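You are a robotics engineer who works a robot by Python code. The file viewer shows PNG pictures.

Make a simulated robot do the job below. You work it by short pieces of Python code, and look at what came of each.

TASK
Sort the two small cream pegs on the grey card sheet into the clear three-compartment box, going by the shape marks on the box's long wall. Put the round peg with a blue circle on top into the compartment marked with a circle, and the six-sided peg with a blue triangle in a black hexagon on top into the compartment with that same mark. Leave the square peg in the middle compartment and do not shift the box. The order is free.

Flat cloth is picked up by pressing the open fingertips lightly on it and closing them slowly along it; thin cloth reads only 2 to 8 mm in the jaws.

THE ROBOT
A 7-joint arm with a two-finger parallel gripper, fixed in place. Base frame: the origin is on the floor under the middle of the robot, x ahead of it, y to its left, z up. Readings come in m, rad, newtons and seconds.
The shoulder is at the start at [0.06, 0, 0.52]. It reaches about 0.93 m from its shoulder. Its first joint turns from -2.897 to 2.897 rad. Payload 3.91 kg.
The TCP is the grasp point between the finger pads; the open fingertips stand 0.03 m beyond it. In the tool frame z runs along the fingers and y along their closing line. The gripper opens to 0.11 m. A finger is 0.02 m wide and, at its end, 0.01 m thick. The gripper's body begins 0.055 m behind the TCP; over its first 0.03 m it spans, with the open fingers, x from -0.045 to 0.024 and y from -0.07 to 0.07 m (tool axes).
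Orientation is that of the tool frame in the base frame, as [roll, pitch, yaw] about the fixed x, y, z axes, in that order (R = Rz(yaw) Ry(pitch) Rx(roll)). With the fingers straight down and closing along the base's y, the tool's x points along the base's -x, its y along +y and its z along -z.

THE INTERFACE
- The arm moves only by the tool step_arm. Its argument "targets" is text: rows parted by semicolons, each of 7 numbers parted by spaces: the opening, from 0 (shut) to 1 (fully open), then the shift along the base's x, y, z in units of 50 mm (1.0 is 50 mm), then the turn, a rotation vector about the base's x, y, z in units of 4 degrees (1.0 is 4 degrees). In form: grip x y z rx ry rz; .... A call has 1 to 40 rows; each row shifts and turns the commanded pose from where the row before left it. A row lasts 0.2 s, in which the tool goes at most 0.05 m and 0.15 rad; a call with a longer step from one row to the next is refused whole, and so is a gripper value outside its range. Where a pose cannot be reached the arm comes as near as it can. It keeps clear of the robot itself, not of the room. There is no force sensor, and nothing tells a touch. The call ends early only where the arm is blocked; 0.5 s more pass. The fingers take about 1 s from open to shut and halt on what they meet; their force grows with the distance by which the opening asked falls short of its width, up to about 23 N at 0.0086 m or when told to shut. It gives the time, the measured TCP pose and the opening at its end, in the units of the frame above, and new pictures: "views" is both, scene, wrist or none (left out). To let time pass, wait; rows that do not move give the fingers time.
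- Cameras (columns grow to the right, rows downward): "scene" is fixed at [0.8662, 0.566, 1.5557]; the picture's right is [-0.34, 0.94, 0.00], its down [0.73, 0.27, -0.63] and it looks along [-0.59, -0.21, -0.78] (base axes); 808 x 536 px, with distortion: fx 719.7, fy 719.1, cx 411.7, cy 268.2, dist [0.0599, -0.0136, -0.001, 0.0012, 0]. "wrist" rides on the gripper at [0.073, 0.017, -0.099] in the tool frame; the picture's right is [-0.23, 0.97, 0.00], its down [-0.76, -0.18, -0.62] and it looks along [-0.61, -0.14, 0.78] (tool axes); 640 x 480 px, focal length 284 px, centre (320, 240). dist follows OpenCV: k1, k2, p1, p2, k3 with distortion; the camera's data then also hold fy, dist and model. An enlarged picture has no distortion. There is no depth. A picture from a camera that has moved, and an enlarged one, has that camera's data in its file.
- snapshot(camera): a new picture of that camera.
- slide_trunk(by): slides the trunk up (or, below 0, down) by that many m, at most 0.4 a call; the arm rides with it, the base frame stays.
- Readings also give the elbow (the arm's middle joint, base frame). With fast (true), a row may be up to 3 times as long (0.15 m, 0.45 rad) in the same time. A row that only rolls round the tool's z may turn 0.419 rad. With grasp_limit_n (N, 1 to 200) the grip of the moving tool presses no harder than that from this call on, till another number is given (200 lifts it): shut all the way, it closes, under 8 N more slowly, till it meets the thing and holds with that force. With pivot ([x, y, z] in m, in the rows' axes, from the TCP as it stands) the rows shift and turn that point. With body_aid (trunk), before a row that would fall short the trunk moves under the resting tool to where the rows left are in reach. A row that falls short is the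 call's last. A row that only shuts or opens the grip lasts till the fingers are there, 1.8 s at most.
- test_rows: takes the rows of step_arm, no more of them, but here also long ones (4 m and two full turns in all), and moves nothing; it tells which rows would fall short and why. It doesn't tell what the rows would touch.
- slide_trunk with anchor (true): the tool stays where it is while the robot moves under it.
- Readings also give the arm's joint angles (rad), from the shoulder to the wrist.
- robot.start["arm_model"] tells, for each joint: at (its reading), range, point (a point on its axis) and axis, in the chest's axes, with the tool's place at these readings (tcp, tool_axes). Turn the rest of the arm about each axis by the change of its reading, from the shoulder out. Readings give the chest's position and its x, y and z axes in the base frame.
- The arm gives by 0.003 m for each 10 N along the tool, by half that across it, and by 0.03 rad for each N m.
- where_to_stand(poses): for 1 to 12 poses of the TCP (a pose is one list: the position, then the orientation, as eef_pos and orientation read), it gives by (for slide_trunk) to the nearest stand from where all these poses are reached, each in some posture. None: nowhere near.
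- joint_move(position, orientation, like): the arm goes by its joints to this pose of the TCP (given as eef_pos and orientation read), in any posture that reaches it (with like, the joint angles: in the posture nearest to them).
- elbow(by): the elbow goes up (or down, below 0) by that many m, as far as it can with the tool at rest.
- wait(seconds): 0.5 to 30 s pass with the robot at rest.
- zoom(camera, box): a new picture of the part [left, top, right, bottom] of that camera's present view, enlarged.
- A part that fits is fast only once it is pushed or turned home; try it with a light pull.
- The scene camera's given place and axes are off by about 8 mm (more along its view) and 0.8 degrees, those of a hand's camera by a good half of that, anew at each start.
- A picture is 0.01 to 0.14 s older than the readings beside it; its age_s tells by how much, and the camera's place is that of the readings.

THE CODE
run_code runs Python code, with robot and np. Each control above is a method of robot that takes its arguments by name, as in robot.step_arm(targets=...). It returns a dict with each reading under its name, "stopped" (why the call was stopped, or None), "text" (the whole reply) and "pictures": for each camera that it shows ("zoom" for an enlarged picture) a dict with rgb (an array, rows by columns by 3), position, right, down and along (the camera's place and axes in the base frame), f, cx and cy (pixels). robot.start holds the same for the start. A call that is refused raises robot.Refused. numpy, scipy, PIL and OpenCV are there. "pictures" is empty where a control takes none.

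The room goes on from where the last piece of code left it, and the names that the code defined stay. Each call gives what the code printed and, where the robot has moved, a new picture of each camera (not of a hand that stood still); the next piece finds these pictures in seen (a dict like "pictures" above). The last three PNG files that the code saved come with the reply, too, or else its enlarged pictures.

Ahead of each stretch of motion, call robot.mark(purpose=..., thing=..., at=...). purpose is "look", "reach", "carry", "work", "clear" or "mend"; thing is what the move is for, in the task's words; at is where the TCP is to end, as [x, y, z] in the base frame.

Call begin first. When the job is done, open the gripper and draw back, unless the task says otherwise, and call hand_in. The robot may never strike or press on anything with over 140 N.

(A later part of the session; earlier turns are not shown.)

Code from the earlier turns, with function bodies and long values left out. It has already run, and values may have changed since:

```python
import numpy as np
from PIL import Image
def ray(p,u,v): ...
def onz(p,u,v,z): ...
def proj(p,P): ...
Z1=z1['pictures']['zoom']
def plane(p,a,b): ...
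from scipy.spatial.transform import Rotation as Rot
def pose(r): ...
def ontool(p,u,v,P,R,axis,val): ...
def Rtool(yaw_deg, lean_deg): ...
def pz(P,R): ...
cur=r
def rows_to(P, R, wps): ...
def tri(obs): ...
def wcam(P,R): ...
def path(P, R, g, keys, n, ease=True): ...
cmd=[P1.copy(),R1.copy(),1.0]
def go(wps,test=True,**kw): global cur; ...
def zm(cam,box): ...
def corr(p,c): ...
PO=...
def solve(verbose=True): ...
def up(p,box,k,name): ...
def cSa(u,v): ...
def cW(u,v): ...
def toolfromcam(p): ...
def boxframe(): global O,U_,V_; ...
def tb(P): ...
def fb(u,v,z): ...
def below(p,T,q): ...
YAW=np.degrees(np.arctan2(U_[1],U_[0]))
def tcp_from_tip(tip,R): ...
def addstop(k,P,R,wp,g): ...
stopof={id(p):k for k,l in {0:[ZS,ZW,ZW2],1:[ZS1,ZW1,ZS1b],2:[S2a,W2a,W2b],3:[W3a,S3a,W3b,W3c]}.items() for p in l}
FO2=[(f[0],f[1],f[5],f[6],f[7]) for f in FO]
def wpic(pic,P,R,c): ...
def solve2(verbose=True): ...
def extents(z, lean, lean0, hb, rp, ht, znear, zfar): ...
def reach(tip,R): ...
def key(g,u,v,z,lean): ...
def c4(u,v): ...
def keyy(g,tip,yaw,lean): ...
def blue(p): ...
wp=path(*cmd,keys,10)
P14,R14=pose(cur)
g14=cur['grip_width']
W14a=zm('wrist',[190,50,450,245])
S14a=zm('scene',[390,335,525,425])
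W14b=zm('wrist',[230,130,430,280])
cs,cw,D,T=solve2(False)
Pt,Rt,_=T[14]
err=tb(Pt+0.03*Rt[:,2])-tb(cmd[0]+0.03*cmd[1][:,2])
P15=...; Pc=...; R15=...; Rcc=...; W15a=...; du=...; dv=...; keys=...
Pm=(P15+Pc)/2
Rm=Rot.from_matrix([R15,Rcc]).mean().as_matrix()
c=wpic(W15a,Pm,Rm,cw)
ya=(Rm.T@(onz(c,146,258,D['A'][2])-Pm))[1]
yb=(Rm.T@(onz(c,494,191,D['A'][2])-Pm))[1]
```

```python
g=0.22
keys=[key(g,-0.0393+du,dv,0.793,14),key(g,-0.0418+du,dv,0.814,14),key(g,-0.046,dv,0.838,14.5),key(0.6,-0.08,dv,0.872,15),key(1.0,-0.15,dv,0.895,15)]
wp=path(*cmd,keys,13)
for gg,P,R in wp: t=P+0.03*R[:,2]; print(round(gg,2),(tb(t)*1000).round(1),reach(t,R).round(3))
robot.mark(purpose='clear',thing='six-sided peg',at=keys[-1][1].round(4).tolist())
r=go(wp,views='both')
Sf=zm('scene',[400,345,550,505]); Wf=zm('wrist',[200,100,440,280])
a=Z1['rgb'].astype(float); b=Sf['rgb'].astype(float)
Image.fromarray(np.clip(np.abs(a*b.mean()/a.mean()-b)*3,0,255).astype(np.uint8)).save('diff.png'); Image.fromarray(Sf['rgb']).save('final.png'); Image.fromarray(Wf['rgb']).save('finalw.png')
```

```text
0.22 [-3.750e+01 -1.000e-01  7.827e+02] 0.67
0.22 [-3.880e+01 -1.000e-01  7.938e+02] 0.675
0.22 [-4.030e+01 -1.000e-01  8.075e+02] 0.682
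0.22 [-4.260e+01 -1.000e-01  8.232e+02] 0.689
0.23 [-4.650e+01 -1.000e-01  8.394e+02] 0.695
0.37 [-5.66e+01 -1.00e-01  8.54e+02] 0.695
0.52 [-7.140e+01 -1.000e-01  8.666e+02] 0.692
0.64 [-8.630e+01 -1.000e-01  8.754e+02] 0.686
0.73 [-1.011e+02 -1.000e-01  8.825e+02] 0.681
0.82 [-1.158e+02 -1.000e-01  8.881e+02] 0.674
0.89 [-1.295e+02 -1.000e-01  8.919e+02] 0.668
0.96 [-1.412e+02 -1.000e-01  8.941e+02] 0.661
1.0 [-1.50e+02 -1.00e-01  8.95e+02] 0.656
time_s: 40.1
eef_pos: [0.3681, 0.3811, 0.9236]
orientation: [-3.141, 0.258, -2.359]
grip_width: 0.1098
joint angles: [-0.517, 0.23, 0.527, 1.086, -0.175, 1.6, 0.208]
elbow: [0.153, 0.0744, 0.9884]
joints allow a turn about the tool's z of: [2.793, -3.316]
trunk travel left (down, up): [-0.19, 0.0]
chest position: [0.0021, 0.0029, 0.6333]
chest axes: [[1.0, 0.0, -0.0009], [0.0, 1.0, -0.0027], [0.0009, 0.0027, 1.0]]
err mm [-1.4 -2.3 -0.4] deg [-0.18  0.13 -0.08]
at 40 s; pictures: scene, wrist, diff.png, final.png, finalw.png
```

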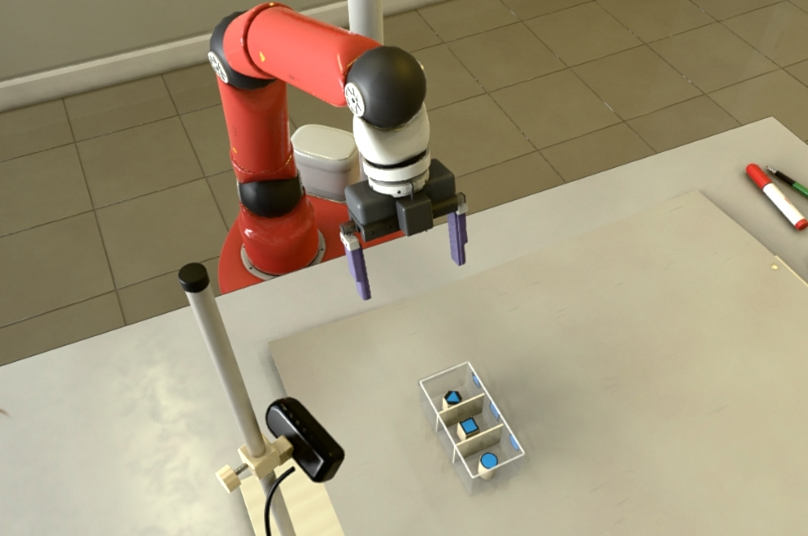

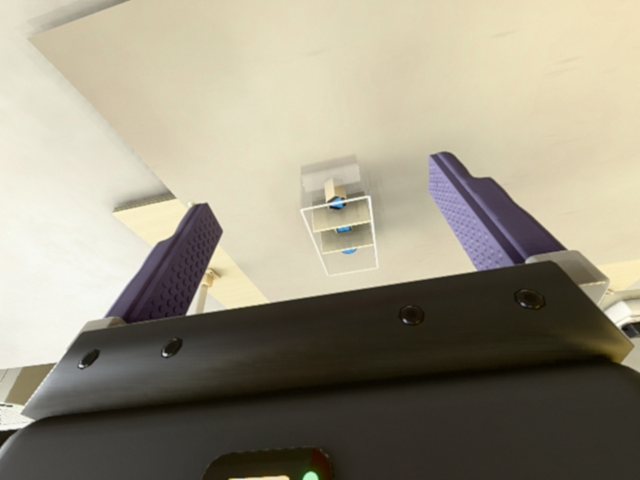

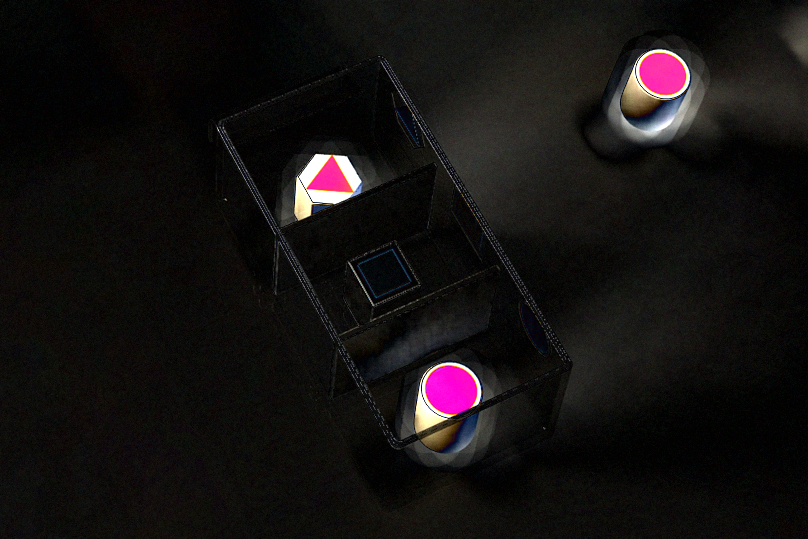

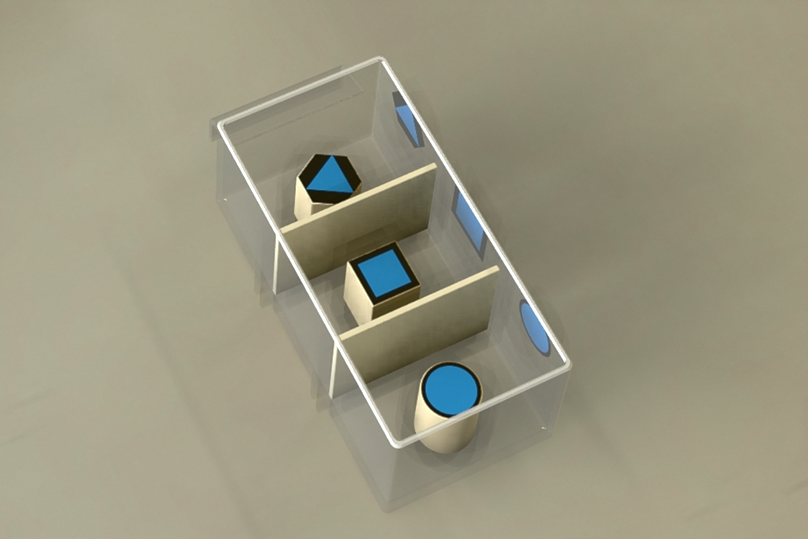

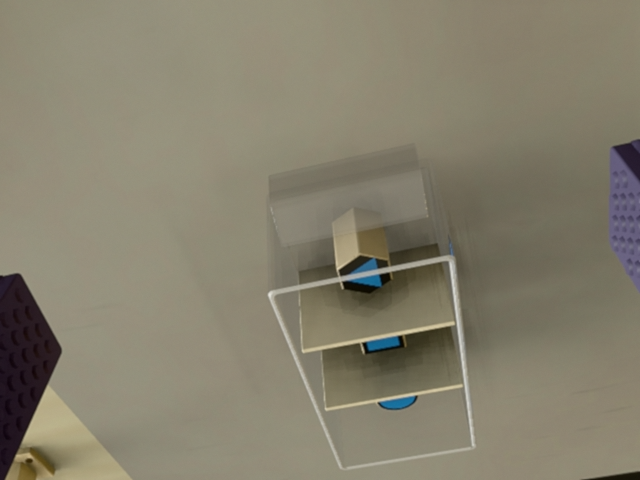

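Request:
hand_in()

```text
Handed in.
```

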